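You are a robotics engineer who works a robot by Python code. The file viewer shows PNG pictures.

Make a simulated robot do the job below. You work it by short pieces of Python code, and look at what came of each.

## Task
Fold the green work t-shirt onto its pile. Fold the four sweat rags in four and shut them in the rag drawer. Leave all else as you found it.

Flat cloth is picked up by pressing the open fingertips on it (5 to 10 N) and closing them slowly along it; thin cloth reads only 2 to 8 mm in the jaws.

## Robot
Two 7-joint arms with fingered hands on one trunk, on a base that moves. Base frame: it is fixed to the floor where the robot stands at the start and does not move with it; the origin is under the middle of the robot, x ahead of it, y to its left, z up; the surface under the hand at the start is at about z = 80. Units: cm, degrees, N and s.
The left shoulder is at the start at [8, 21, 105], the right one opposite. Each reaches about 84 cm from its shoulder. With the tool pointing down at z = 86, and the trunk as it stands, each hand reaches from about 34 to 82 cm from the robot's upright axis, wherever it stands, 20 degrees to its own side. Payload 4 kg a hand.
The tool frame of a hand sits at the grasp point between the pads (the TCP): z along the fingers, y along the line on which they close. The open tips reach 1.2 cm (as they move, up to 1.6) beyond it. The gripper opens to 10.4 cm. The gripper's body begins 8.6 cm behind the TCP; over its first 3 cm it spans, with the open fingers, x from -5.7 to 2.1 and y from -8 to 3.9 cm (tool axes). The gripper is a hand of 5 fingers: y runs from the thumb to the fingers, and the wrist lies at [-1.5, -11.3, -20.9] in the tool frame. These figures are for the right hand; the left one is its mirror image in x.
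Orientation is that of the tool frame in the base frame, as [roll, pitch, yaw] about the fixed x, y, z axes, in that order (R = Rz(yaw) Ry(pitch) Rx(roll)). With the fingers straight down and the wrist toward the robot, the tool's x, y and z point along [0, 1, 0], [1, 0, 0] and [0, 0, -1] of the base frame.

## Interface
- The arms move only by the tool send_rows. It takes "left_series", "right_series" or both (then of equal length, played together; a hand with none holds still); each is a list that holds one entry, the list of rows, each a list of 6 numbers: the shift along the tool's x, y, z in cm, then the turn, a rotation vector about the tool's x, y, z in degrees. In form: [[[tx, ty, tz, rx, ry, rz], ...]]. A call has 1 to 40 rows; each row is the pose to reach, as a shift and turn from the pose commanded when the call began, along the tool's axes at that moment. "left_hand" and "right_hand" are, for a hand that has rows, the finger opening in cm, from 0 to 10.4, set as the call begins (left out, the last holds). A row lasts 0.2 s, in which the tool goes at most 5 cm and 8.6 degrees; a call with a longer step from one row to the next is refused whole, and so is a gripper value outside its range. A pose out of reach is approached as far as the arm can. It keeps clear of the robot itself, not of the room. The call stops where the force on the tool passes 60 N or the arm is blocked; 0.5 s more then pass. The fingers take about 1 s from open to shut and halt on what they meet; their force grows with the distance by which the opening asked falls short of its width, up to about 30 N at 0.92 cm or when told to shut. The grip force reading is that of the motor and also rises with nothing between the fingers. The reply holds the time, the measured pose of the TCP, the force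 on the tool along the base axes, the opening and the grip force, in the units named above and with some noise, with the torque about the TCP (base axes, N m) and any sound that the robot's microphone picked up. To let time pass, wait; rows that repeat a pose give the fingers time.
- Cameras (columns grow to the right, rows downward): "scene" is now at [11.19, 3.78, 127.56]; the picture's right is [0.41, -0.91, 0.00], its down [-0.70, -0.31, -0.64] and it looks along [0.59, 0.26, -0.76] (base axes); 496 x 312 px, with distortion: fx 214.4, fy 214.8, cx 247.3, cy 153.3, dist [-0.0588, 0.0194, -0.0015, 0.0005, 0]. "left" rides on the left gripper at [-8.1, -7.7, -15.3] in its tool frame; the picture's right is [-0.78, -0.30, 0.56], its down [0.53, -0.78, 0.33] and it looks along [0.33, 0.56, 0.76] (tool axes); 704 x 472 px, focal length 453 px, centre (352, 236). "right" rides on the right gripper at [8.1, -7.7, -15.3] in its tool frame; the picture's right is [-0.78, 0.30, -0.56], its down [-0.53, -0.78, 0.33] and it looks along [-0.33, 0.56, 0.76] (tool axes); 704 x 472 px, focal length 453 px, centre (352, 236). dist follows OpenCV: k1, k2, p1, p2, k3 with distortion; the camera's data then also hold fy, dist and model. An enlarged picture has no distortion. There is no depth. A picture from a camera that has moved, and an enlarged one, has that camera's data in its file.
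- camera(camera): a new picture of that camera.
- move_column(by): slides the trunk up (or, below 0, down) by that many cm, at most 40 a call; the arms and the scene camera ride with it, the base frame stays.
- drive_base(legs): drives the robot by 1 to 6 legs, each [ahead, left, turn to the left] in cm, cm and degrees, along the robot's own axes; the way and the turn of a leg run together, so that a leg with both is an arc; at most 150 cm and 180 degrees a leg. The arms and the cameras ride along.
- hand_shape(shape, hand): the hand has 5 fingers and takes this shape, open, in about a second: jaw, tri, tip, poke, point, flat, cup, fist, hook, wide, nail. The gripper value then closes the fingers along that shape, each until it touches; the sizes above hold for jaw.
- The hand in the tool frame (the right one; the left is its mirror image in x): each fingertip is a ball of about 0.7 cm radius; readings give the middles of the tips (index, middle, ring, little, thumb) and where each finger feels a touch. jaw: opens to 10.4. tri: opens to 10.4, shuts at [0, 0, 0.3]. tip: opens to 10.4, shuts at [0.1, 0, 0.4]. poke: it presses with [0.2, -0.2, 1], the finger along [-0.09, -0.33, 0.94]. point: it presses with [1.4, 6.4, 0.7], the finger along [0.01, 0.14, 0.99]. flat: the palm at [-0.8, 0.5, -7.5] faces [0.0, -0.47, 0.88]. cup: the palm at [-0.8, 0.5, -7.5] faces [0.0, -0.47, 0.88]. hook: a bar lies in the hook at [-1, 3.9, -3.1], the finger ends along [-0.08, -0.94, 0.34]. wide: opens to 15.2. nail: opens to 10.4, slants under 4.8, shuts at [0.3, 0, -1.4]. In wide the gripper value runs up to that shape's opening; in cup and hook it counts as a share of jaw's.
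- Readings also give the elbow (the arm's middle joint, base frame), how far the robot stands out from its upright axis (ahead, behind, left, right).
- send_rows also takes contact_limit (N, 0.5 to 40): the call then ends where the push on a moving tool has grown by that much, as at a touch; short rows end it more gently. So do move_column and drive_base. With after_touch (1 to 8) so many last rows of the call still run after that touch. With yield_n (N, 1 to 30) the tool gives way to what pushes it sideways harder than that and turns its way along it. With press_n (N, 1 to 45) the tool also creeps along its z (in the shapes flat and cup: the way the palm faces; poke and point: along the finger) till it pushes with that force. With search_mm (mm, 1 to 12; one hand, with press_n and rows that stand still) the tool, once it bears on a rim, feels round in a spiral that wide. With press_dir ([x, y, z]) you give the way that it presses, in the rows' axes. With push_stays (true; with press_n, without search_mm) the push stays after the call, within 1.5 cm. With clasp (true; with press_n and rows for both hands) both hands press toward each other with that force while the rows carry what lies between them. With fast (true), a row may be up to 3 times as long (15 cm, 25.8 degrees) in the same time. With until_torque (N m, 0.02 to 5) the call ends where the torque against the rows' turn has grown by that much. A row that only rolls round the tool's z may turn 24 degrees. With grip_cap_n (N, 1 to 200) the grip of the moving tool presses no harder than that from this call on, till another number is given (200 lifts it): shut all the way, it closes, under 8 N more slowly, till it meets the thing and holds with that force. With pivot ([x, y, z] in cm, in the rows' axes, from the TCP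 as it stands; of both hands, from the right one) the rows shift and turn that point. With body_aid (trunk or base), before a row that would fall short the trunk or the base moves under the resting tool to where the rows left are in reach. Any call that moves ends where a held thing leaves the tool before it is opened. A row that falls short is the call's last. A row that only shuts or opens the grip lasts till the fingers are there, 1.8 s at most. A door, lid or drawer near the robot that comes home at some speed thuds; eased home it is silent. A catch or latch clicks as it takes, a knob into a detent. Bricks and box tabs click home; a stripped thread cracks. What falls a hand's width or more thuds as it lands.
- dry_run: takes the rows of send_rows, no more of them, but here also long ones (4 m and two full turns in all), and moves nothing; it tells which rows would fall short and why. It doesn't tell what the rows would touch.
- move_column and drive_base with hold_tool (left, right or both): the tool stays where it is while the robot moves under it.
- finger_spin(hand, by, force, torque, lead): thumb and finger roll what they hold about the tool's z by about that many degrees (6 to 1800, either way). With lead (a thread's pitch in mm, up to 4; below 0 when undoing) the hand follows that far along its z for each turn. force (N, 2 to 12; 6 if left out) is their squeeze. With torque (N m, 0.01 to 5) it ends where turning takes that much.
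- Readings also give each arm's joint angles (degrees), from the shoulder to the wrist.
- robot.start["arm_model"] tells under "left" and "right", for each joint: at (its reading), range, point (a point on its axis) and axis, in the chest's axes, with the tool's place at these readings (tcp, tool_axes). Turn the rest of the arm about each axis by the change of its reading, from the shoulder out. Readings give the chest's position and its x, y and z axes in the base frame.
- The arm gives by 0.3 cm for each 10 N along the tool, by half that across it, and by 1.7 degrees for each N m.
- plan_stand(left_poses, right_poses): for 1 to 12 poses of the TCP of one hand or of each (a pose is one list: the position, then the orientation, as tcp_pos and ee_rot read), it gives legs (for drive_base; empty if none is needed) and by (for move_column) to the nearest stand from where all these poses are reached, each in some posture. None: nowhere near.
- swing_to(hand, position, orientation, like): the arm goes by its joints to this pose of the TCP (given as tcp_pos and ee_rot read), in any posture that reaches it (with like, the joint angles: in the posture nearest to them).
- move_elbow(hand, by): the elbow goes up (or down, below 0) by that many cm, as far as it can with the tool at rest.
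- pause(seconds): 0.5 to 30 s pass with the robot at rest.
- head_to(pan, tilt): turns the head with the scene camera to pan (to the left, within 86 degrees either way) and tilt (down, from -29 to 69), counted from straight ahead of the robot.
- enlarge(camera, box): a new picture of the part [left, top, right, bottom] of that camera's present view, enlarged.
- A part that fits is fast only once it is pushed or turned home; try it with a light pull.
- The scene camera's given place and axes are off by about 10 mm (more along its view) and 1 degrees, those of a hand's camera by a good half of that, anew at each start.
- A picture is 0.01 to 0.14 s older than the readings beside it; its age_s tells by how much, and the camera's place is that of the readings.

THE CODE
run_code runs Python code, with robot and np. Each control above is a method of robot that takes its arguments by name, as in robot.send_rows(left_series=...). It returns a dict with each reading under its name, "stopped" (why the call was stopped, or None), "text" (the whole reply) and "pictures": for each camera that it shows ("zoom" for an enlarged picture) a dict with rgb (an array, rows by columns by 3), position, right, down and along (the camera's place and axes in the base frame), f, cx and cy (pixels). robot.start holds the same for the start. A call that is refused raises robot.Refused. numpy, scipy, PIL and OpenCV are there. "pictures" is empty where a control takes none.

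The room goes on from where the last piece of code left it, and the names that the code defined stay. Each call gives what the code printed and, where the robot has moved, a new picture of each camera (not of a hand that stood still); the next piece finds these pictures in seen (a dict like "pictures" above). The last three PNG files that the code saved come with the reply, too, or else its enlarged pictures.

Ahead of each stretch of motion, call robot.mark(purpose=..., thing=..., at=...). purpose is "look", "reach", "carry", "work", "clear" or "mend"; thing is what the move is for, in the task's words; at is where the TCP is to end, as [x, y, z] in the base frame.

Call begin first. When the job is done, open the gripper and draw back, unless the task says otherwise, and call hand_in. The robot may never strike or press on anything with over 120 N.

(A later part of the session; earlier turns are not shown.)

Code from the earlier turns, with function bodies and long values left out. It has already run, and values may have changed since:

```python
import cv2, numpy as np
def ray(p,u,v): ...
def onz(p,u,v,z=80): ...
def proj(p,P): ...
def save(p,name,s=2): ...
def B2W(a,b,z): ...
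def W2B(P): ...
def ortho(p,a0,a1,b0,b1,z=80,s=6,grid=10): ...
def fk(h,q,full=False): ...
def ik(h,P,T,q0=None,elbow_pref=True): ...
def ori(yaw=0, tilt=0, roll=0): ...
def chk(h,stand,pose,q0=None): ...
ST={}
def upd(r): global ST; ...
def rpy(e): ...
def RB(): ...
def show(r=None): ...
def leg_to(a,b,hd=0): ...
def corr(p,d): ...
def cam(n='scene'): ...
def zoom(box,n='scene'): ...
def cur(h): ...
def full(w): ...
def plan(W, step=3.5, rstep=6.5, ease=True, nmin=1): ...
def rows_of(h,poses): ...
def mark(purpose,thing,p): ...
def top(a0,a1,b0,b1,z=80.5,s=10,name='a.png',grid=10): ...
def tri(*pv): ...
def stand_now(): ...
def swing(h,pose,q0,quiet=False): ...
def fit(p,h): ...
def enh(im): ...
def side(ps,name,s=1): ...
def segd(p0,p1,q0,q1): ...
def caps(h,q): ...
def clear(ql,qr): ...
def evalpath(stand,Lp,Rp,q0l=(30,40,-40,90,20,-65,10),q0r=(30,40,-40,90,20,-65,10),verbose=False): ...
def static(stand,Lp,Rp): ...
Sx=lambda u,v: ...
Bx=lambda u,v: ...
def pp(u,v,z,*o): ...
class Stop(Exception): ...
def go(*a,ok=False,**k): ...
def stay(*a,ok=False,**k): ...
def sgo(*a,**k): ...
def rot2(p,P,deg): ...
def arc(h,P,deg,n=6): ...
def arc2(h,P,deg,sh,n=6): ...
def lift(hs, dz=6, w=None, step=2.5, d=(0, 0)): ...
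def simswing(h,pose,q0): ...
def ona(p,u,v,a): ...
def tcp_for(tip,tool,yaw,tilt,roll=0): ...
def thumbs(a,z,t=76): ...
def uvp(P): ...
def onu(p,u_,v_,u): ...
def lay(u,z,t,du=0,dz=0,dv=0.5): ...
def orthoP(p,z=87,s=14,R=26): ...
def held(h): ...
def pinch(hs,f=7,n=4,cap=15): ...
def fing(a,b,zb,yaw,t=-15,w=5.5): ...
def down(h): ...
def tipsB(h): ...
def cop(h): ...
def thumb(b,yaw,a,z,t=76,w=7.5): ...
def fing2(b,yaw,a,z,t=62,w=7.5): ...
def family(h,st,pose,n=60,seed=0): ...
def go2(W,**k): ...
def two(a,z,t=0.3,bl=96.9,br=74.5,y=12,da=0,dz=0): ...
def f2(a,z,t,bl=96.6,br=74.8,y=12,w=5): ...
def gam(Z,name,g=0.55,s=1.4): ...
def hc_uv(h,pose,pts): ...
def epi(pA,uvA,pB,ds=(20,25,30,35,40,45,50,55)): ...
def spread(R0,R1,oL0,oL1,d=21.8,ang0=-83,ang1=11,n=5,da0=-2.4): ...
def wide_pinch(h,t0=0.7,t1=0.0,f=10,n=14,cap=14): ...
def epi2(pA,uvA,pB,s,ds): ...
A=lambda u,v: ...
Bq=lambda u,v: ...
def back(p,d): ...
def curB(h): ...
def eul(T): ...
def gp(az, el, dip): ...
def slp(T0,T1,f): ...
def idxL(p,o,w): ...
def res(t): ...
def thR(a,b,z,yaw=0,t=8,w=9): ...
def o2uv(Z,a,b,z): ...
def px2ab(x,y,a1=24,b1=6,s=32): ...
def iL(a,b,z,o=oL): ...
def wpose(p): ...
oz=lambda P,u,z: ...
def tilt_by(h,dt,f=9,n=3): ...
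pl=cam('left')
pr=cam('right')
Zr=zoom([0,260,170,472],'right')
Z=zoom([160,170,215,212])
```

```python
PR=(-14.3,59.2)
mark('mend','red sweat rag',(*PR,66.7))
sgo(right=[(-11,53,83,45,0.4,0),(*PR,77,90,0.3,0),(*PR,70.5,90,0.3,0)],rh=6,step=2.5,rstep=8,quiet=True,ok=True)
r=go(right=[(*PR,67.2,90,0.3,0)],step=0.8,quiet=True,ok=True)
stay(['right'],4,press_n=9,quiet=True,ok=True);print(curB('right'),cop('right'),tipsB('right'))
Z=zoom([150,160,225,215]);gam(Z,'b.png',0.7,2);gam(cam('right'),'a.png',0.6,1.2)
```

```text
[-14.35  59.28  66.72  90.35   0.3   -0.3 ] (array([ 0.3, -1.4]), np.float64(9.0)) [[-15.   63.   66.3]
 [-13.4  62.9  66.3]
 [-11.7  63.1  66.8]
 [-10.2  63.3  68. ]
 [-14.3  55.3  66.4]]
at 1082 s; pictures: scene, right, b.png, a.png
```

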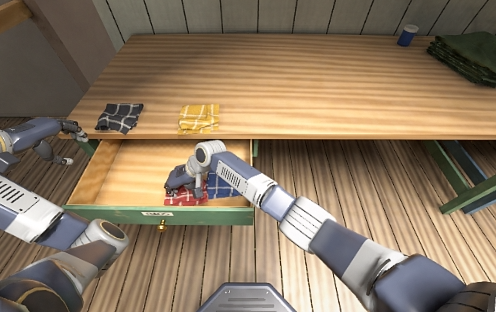

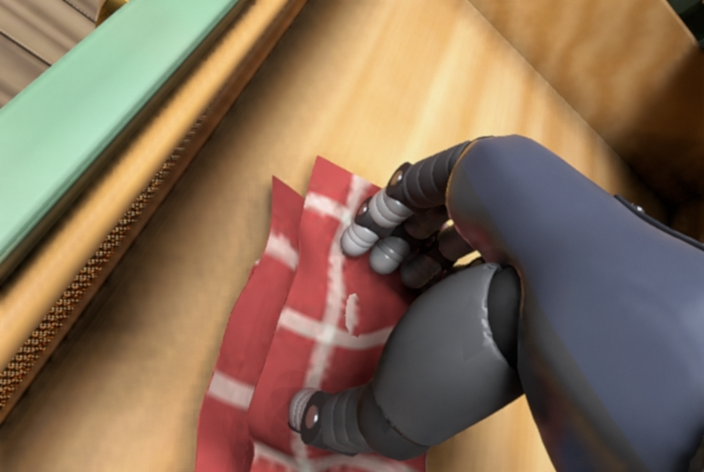

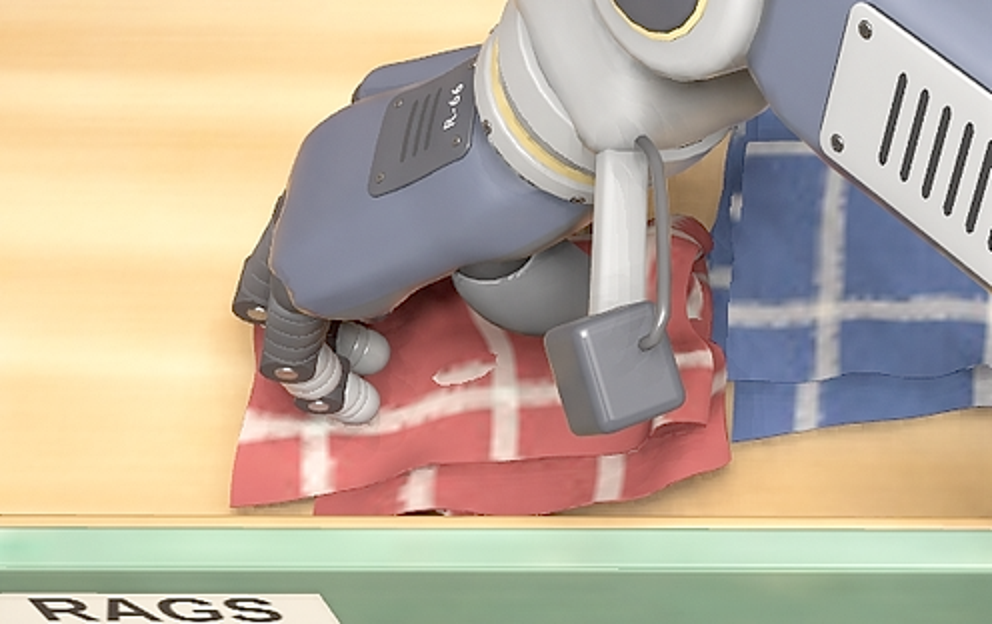

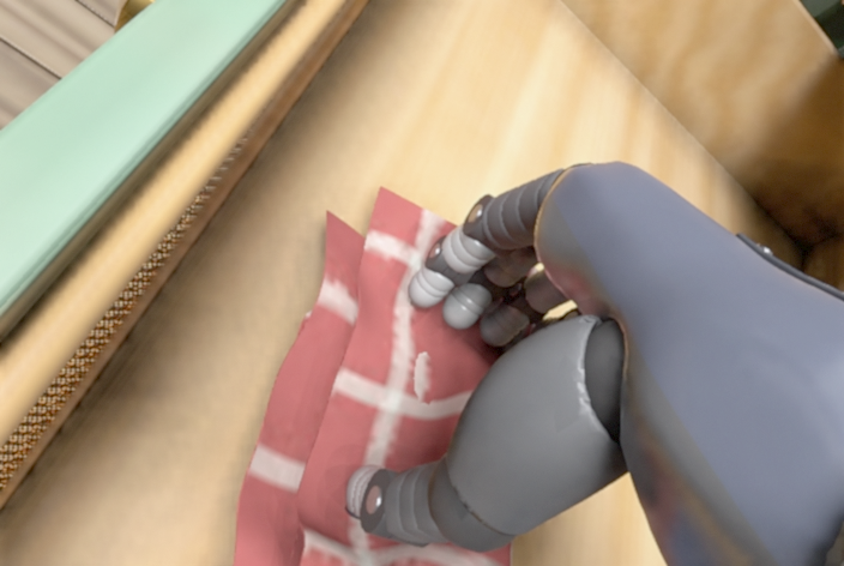

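```python
wide_pinch('right',t0=0.3,t1=0,f=9,n=10,cap=8.5)
lift(['right'],4,step=1.3)
sgo(right=[(-11,59.5,75,90,0,-10),(-7.5,59.8,78,90,0,-22)],step=1.6,quiet=True,ok=True)
print(held('right'),curB('right'))
Z=zoom([140,125,235,205]);gam(Z,'b.png',0.7,2);pl=cam('left');Zl=zoom([520,60,704,300],'left');gam(Zl,'a.png',0.7,1.2)
```

```text
None gap 4.04 1.0 (array([0.2, 0.2]), np.float64(6.8))
  more 1.77
gap 1.77 8.1
1.65 [ -7.36  59.98  78.1   89.85  -0.   -22.  ]
at 1090 s; pictures: scene, right, b.png, a.png
```

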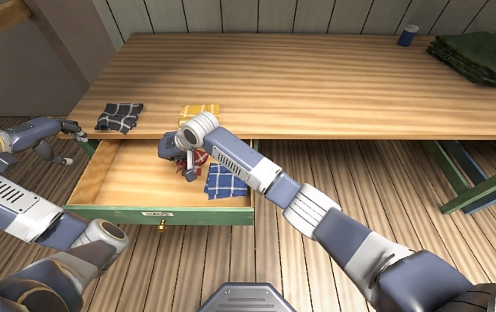

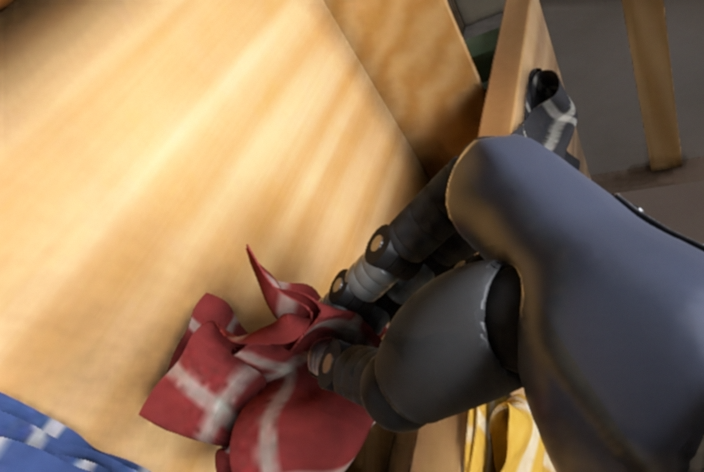

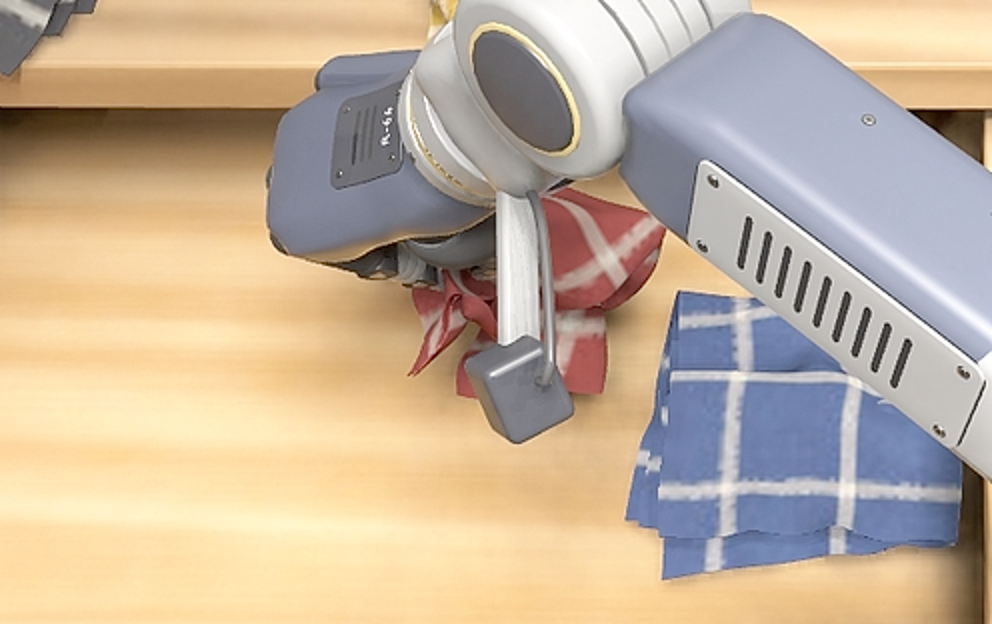

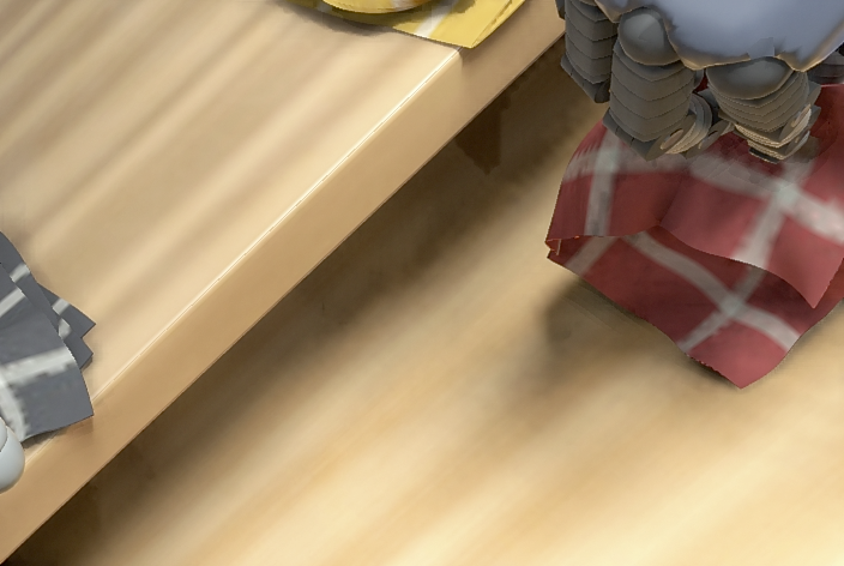

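```python
pr=cam('right');Zr=zoom([110,220,430,472],'right');gam(Zr,'a.png',0.55,1.4)
print('top-left',np.round(tri((Zl,np.array((812,305))/1.2),(pr,(247,245)),(Z,(205,188.5))),1))
print('bot-right',np.round(tri((pr,(140,413)),(Z,(301.5,196.5))),1))
print('bot-left on floor',np.round(W2B(onz(Zl,745/1.2,388/1.2,65.9)),1),proj(pr,[onz(Zl,745/1.2,388/1.2,65.9)]),proj(Z,[onz(Zl,745/1.2,388/1.2,65.9)])*2)
print('fold left');epi2(Zl,np.array((548,250))/1.2,pr,1,[40,42,44,46,48,50])
print('fold right');epi2(Z,(332,116),pr,1,[72,75,78,81,84])
```

```text
top-left [-9.9 62.  73.1  0.2]
bot-right [-7.2 54.8 67.4  0.1]
bot-left on floor [-6.5 62.5 65.9] [[204.22 285.79]] [[449.57 395.64]]
fold left
   40 [-3.9 65.3 75.7] [372. 261.]
   42 [-2.6 64.7 74.2] [359. 283.]
   44 [-1.4 64.1 72.8] [347. 304.]
   46 [-0.2 63.5 71.3] [336. 323.]
   48 [ 1.1 63.  69.9] [326. 340.]
   50 [ 2.3 62.4 68.4] [316. 356.]
fold right
   72 [-5.3 50.7 77.2] [274. 587.]
   75 [-3.5 51.3 74.9] [265. 558.]
   78 [-1.7 51.8 72.6] [259. 536.]
   81 [ 0.1 52.3 70.2] [254. 520.]
   84 [ 1.9 52.9 67.9] [250. 507.]
at 1090 s; pictures: a.png
```

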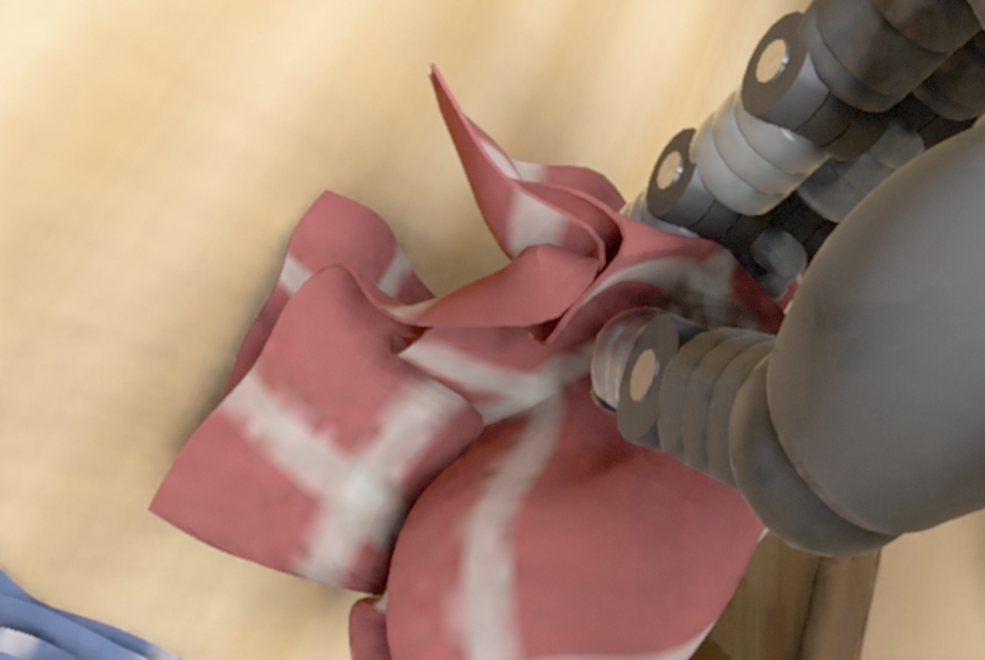

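```python
sgo(right=[(-6.8,60,73,90,0,-14),(-6.8,60,69,90,0.2,-3)],step=1.0,quiet=True,ok=True)
print(held('right'),curB('right'),ST['right_wrist_force'])
Z=zoom([140,135,235,210]);gam(Z,'b.png',0.7,2);Zl=zoom([520,60,704,300],'left');Zr=zoom([110,170,460,472],'right');side([Zl,Zr],'a.png',1.1)
```

```text
1.65 [-6.79 59.87 68.92 89.85  0.3  -3.2 ] [0.1, -0.7, 0.2]
x offsets [   0  704 1408]
at 1094 s; pictures: scene, right, b.png, a.png
```

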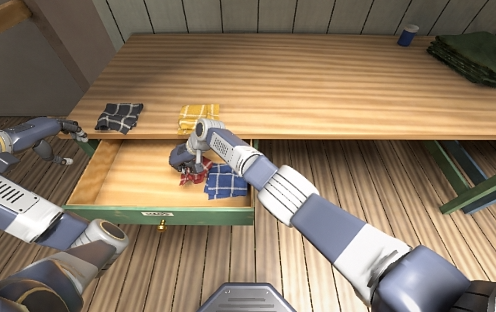

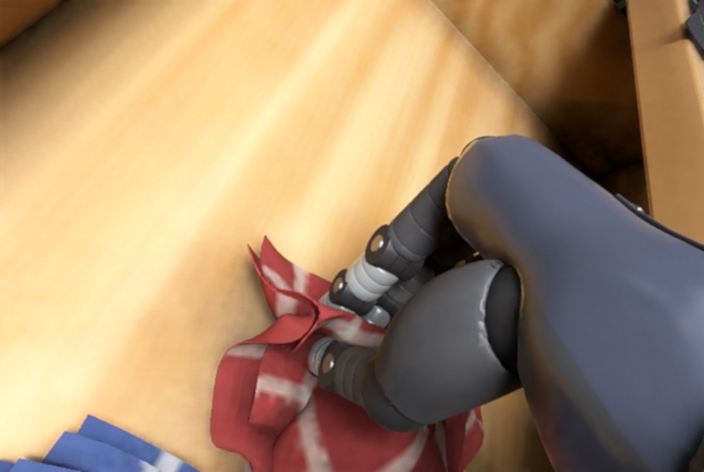

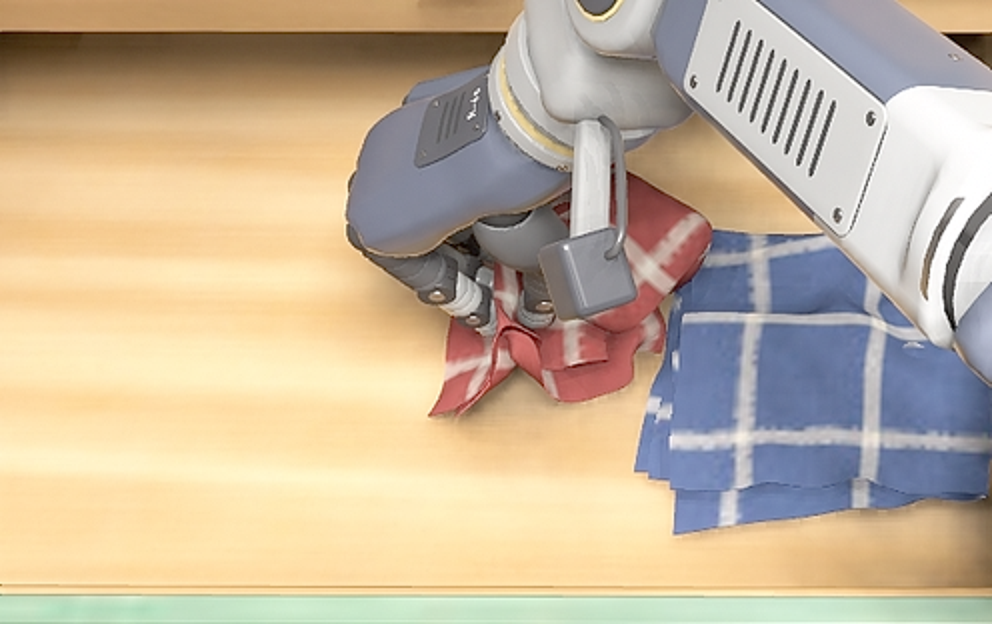

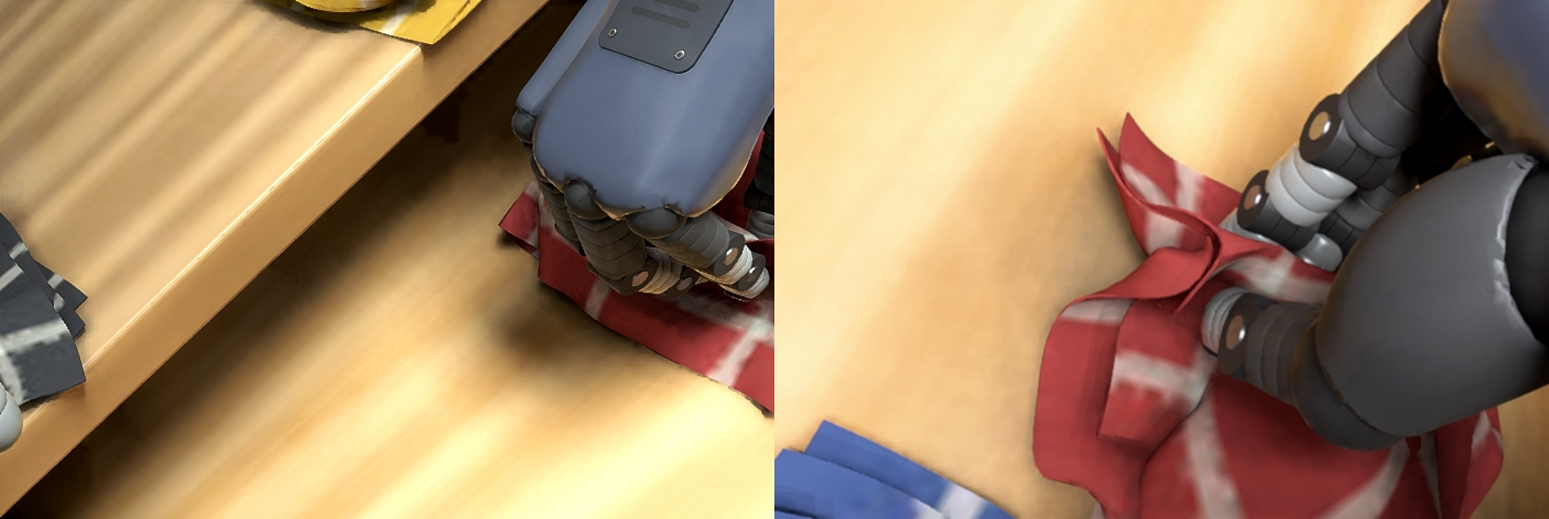

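```python
go(right=[(-8.5,61,67.6,90,0.2,0)],step=0.8,quiet=True,ok=True)
stay(['right'],4,press_n=7,quiet=True,ok=True);print(curB('right'),cop('right'))
for w in(2.3,4.3,6.2):
    stay(['right'],3,w=w,press_n=7,quiet=True,ok=True);print(w,held('right'),curB('right')[2],cop('right'))
lift(['right'],3,step=1.3)
sgo(right=[(-10,58,77,90,0.3,0),(-13,50,83,80,5,0)],step=3,quiet=True,ok=True)
Z=zoom([140,135,235,210]);gam(Z,'b.png',0.7,2)
```

```text
[-8.59 60.96 67.56 90.05  0.2   0.1 ] (array([-3.1, -3.2]), np.float64(0.4))
2.3 3.83 67.18 (array([ 2.2, -2.8]), np.float64(0.9))
4.3 5.82 66.81604999177351 (array([ 0.4, -3.5]), np.float64(3.8))
6.2 6.32 66.67703720408507 (array([ 0.3, -3.5]), np.float64(7.1))
at 1106 s; pictures: scene, right, b.png
```

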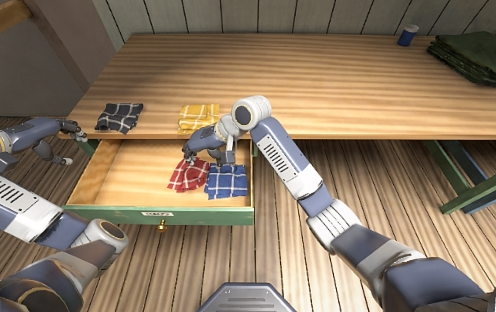

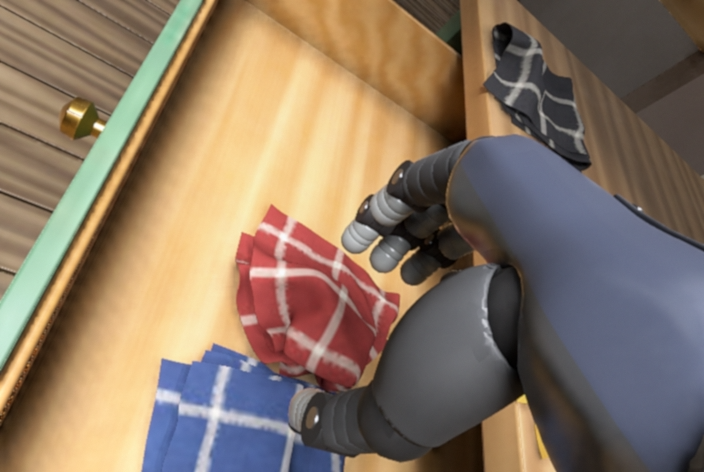

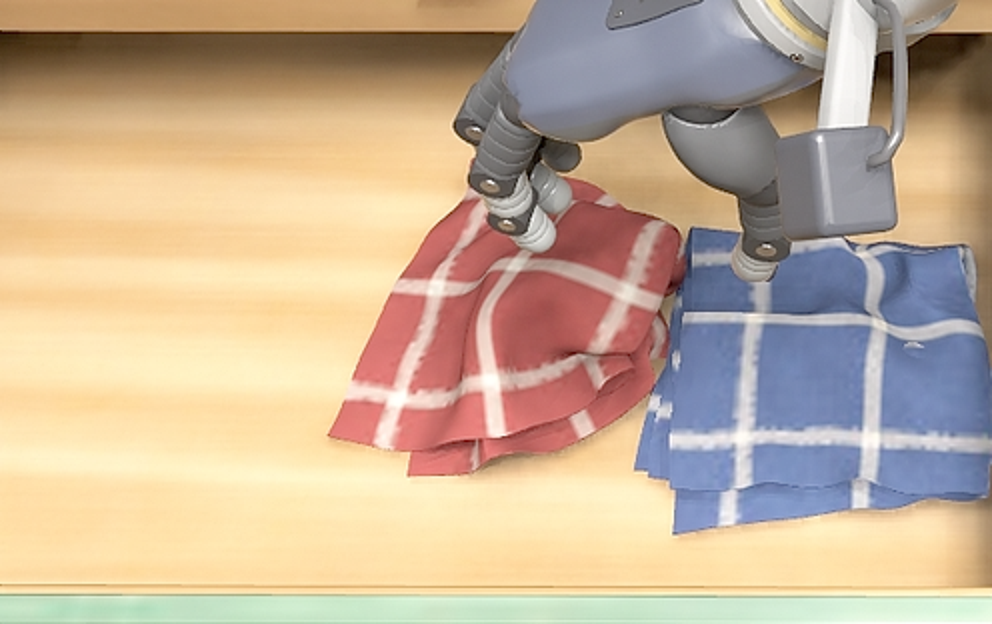

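```python
Zr=zoom([200,180,440,420],'right');gam(Zr,'a.png',0.6,1.8)
Z=zoom([162,152,218,198]);gam(Z,'b.png',0.7,2)
Zl=zoom([560,80,704,300],'left');gam(Zl,'c.png',0.7,1.4)
```

```text
at 1106 s; pictures: a.png, b.png, c.png
```

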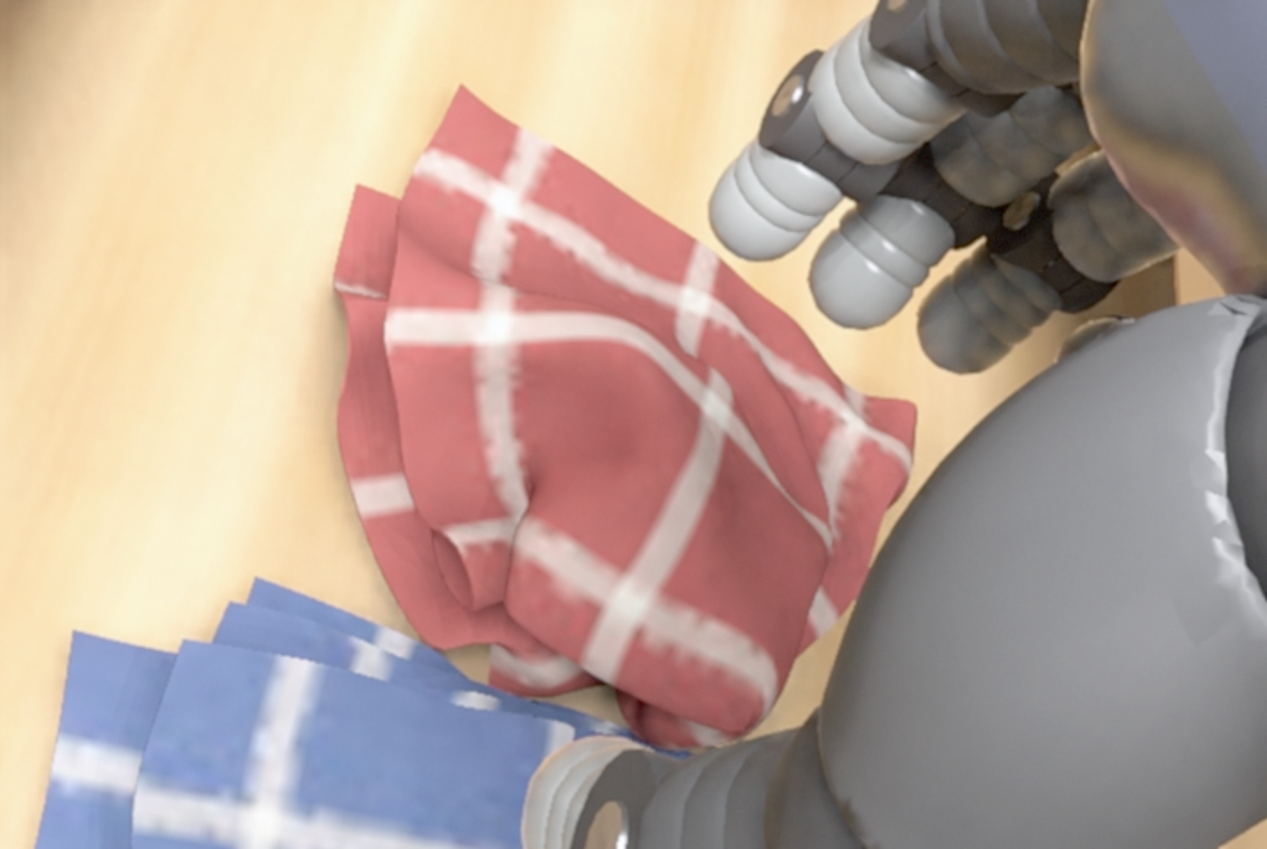

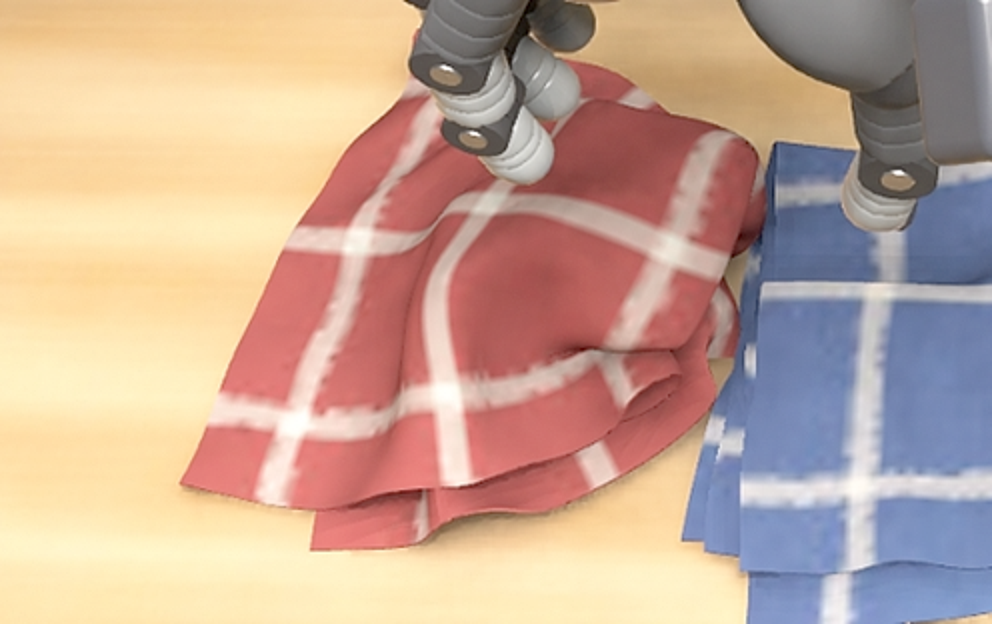

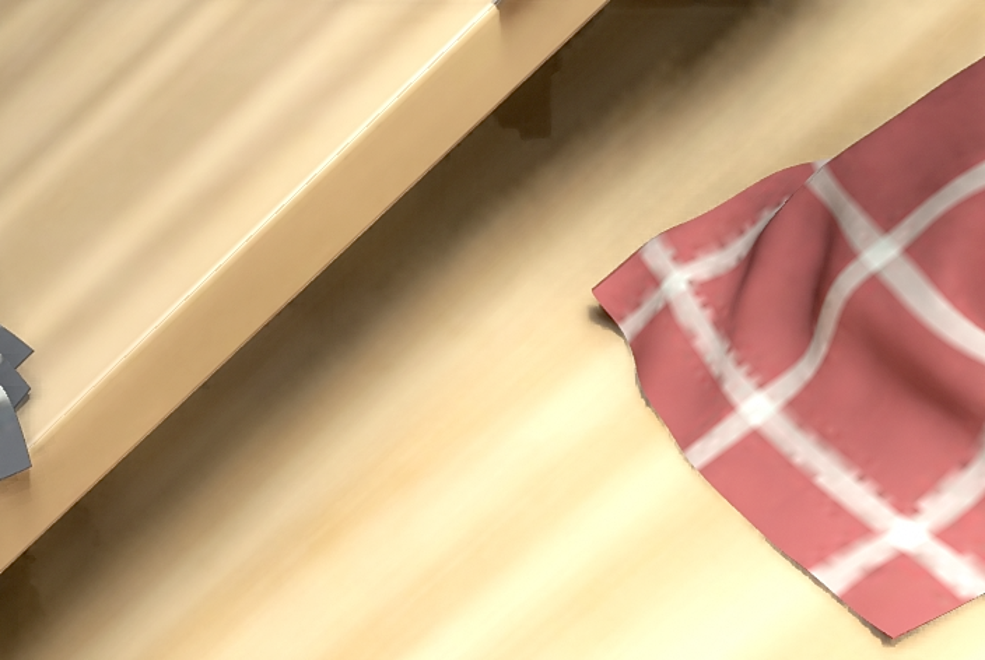

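```python
for n,s_,r_ in[('TL',(182,485),(462,87)),('BL',(310,548),(358,186)),('TRcorner',(680,378),(473,610)),('x1R',(607,357),(520,525)),('x2R',(668,245),(630,598)),('x2M',(488,200),(715,410)),('farR',(725,135),(775,690)),('Bstripe',(605,480),(357,497)),('BR',(715,400),(440,648)),('Bbump',(735,355),(492,685)),('x1M',(447,397),(495,325)),('x2L',(357,240),(695,300)),('far3',(648,95),(828,622))]:
    print(n,np.round(tri((Z,np.array(s_)/2),(Zr,np.array(r_)/1.8)),1))
print('farL',np.round(tri((Zl,np.array((593,290))/1.4),(Zr,np.array((915,403))/1.8)),1))
```

```text
TL [-11.2  66.9  65.6   0.1]
BL [-12.9  63.2  65.2   0. ]
TRcorner [-7.9 54.1 65.4  0. ]
x1R [-7.4 56.1 65.8  0.1]
x2R [-6.1 54.  69.4  0. ]
x2M [-4.4 59.1 68.9  0. ]
farR [-3.1 52.7 70.3  0.1]
Bstripe [-11.1  55.6  65.6   0. ]
BR [-8.3 53.2 65.   0.1]
Bbump [-6.8 52.8 64.9  0. ]
x1M [-9.8 59.6 67.7  0.1]
x2L [-3.8 63.5 66.2  0. ]
far3 [-0.1 55.5 68.   0.1]
farL [ 3.1 62.9 66.9  0.1]
at 1106 s; pictures: none, as the robot has not moved
```

```python
t_=lambda a,b,z: thR(a,b,z,yaw=90,t=10,w=8)
mark('mend','red sweat rag',t_(-15.5,55.5,66.4))
sgo(right=[t_(-10.5,55,76),t_(-9.6,55.3,69),t_(-9.0,55.3,66.9)],rh=8,step=2.5,quiet=True,ok=True)
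stay(['right'],4,press_n=3.5,quiet=True,ok=True);print(tipsB('right'),cop('right'))
c=curB('right')
go(right=[(c[0]-6.2,c[1]+0.3,*c[2:])],step=0.9,press_n=3.5,quiet=True,ok=True)
print(tipsB('right'),cop('right'))
Z=zoom([155,152,225,210]);gam(Z,'b.png',0.7,2);Zl=zoom([560,80,704,330],'left');side([Zl,cam('right')],'a.png',1.1)
```

```text
[[-9.6 64.6 68. ]
 [-7.8 64.6 67.9]
 [-6.3 64.6 68.3]
 [-4.8 64.3 69.8]
 [-9.  55.1 66.4]] (array([ 0.5, -5. ]), np.float64(4.2))
[[-15.9  64.8  68. ]
 [-14.1  64.8  67.9]
 [-12.6  64.8  68.3]
 [-10.9  64.6  69.8]
 [-15.2  55.5  66.4]] (array([-1.5, -5.3]), np.float64(4.1))
x offsets [   0  704 1408]
at 1112 s; pictures: scene, right, b.png, a.png
```

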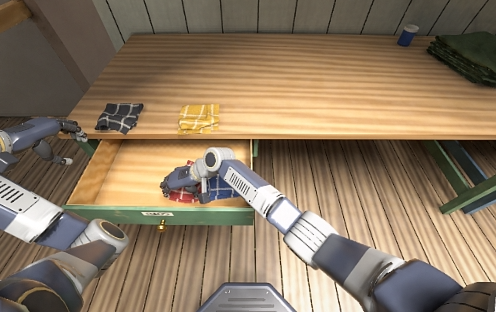

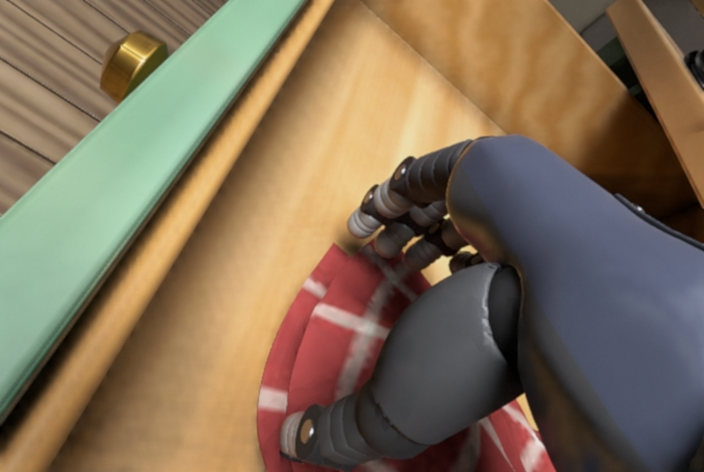

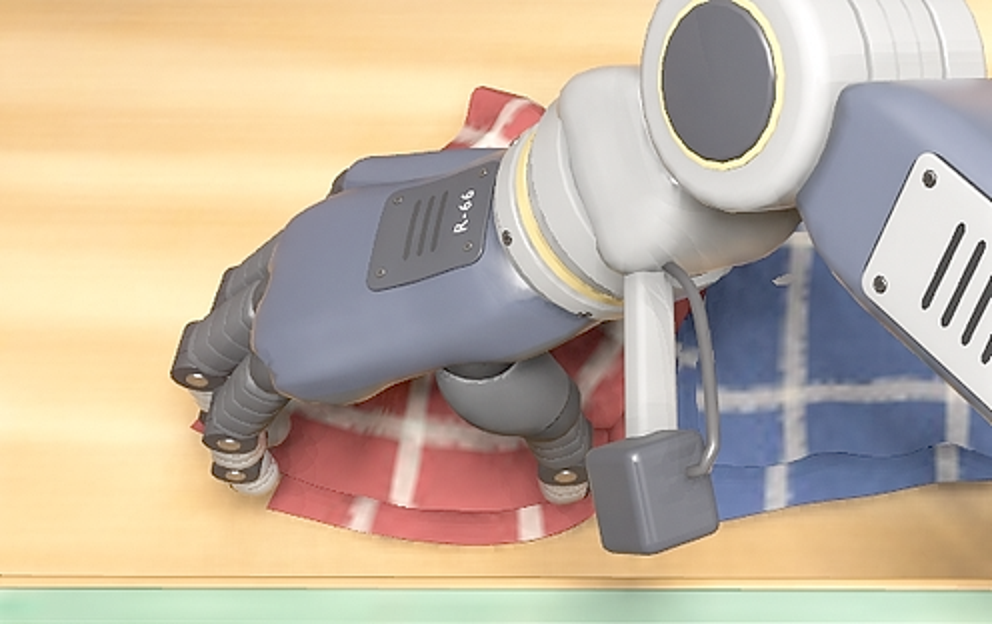

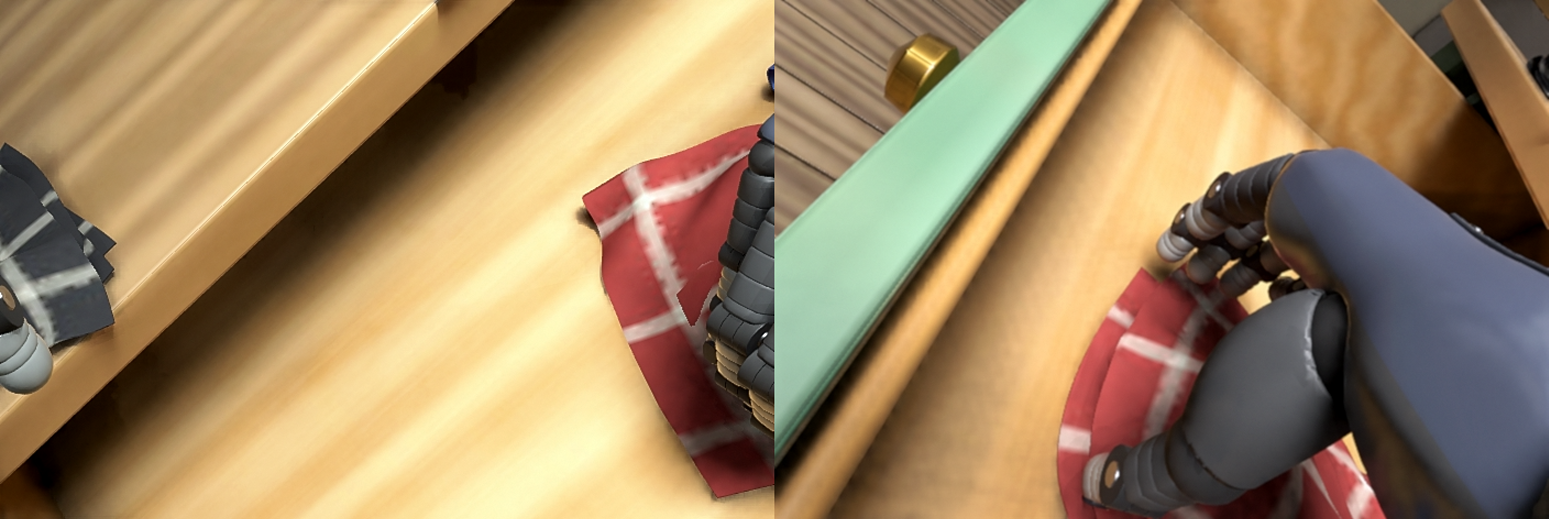

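```python
mark('clear','red sweat rag',(-13,42,86))
lift(['right'],3,step=1.5)
sgo(right=[(-14,57,77,90,8,0),(-13,42,86,70,5,0)],step=3,quiet=True,ok=True)
Z=zoom([158,152,222,210]);gam(Z,'b.png',0.7,2);pr=cam('right');uv=proj(pr,[B2W(-8,60,67)])[0];print(uv)
Zr=zoom([uv[0]-110,uv[1]-100,uv[0]+110,min(472,uv[1]+100)],'right');gam(Zr,'a.png',0.6,1.6)
```

```text
[266.8  194.29]
at 1116 s; pictures: scene, right, b.png, a.png
```

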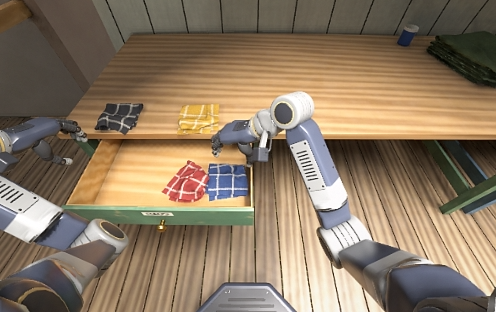

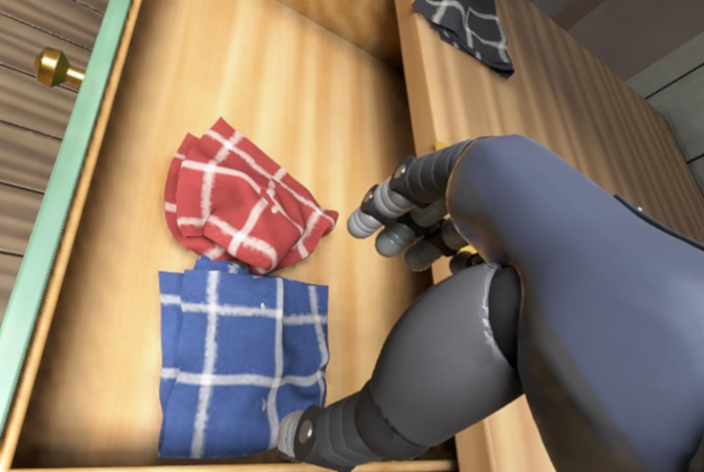

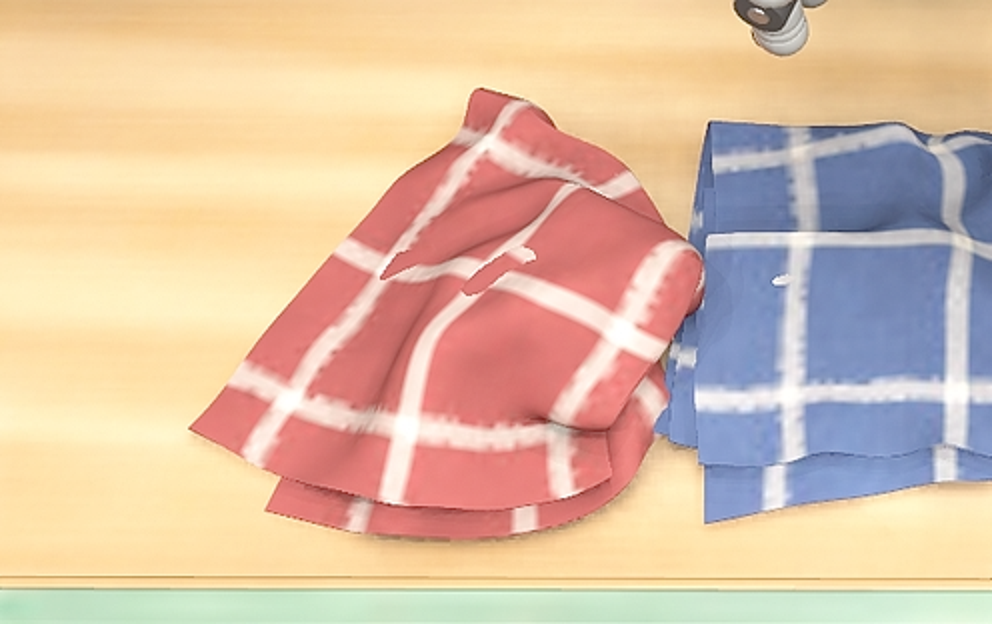

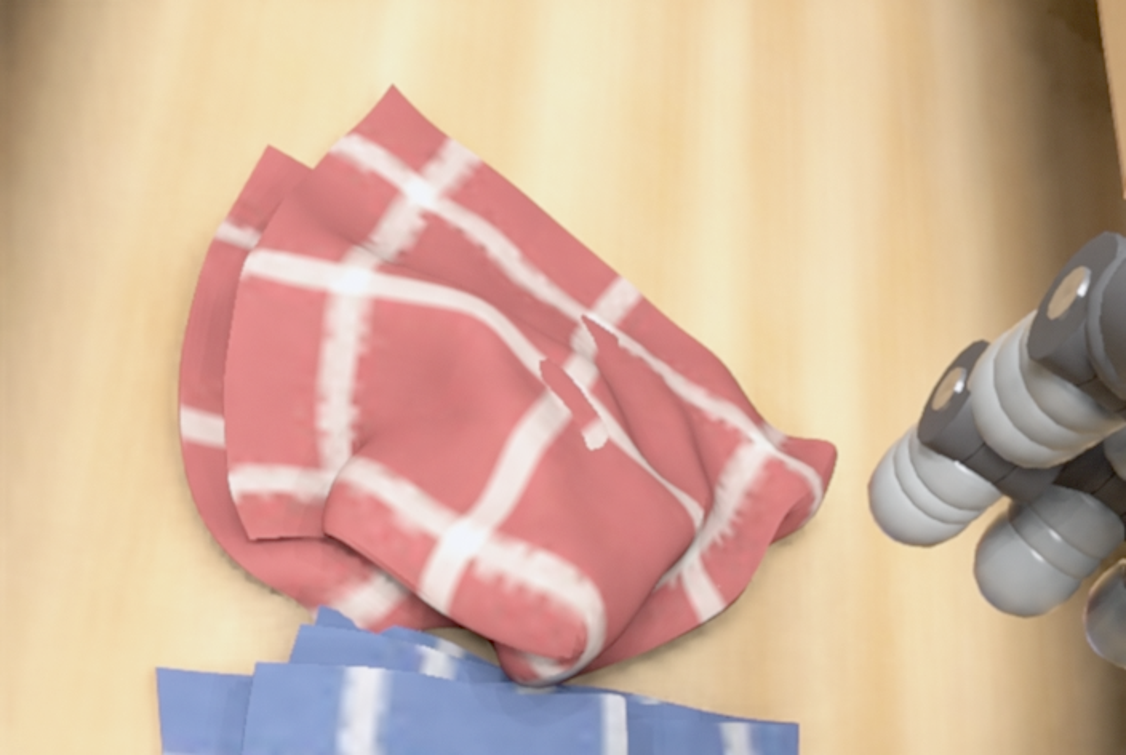

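```python
Z=top(-20,6,48,72,z=65.9,s=34,grid=5,name='a.png')
```

```text
at 1116 s; pictures: a.png
```

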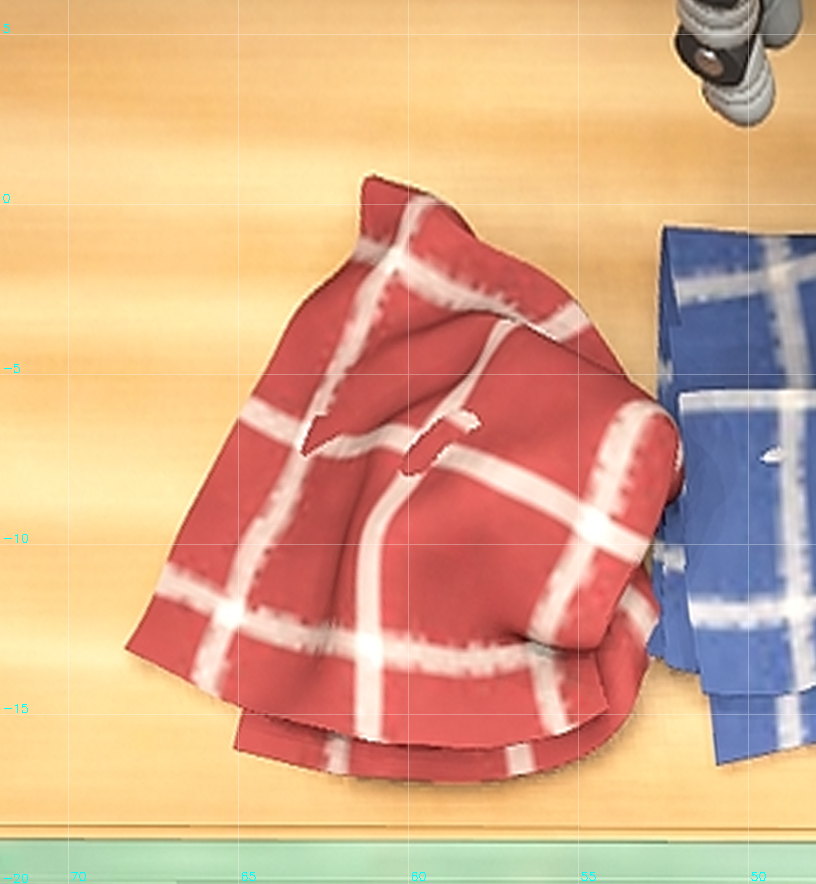

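```python
PR=(-10.6,65.1)
mark('mend','red sweat rag',(*PR,66.7))
sgo(left=[(-12,72,86,-22,6,0),(*PR,76,-25,0.1,0),(*PR,67.6,-25,0.1,0)],right=[(-13,35,88,55,10,0),(-13,29,91,40,15,0),(-13,26,92,30,20,0)],lh=3,rh=3.5,step=2.5,quiet=True,ok=True)
stay(['left'],5,press_n=8,quiet=True,ok=True);print(curB('left'),cop('left'),tipsB('left'))
Zl=zoom([230,180,560,440],'left');gam(Zl,'a.png',0.7,1.3)
```

```text
[-10.45  65.15  66.5  -25.05   0.6    0.3 ] (array([-0.4,  1. ]), np.float64(9.2)) [[ -8.8  63.7  66.2]
 [ -8.   65.2  66.1]
 [ -7.3  66.7  66.6]
 [ -6.4  68.   67.7]
 [-12.5  66.1  66.2]]
at 1121 s; pictures: scene, right, left, a.png
```

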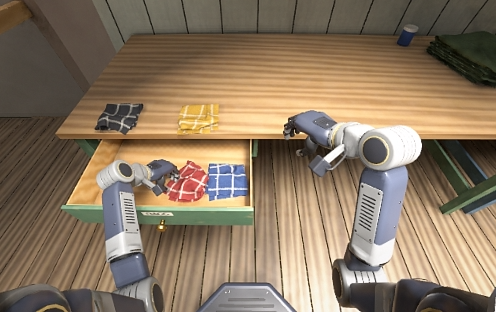

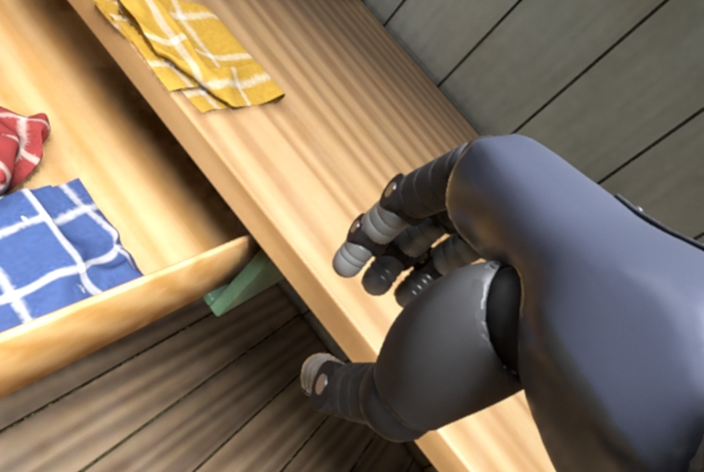

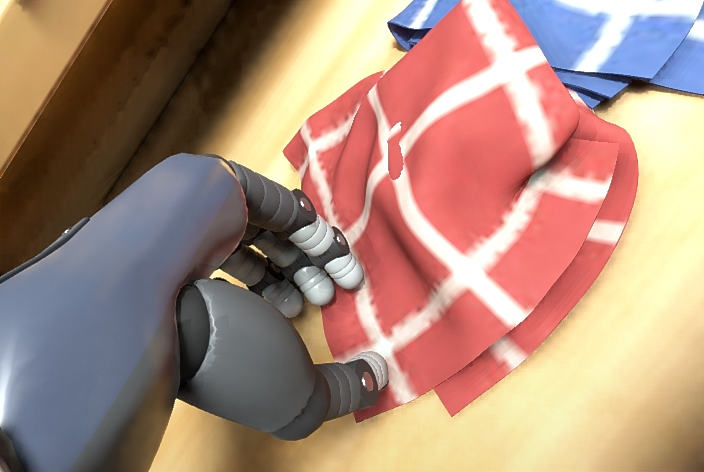

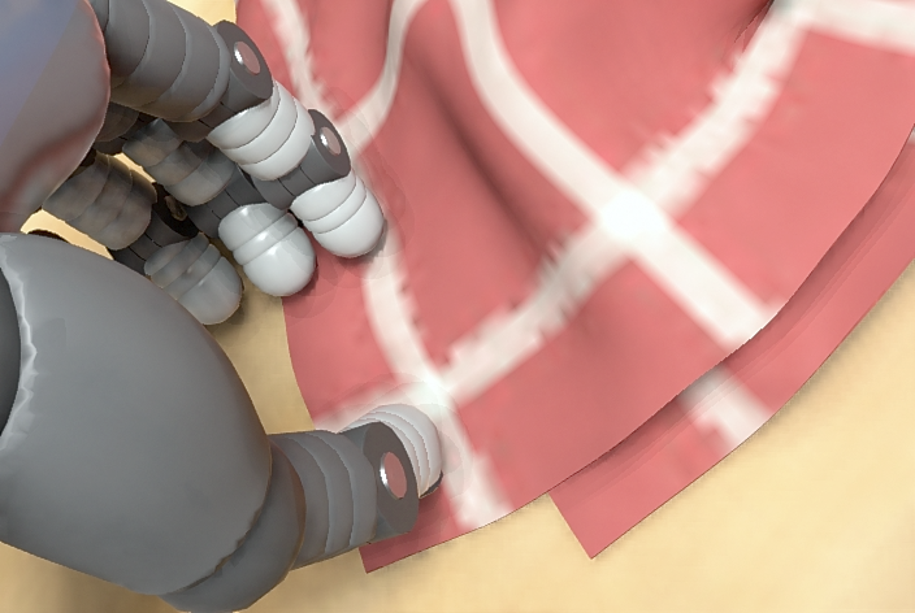

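```python
stay(['left'],7,w=0,press_n=8,grip_cap_n=7.5,quiet=True,ok=True);stay(['left'],2,w=0,grip_cap_n=11,quiet=True,ok=True);print(held('left'),ST['left_grasp_force'])
lift(['left'],4,step=1.3);print(held('left'))
sgo(left=[(-9,64,80,-25,5,0),(-9,63,92,-25,18,0)],step=2.2,quiet=True,ok=True);print(held('left'))
Z=zoom([120,90,260,215]);gam(Z,'a.png',0.8,2)
```

```text
1.08 11.3
1.15
1.15
at 1128 s; pictures: scene, left, a.png
```

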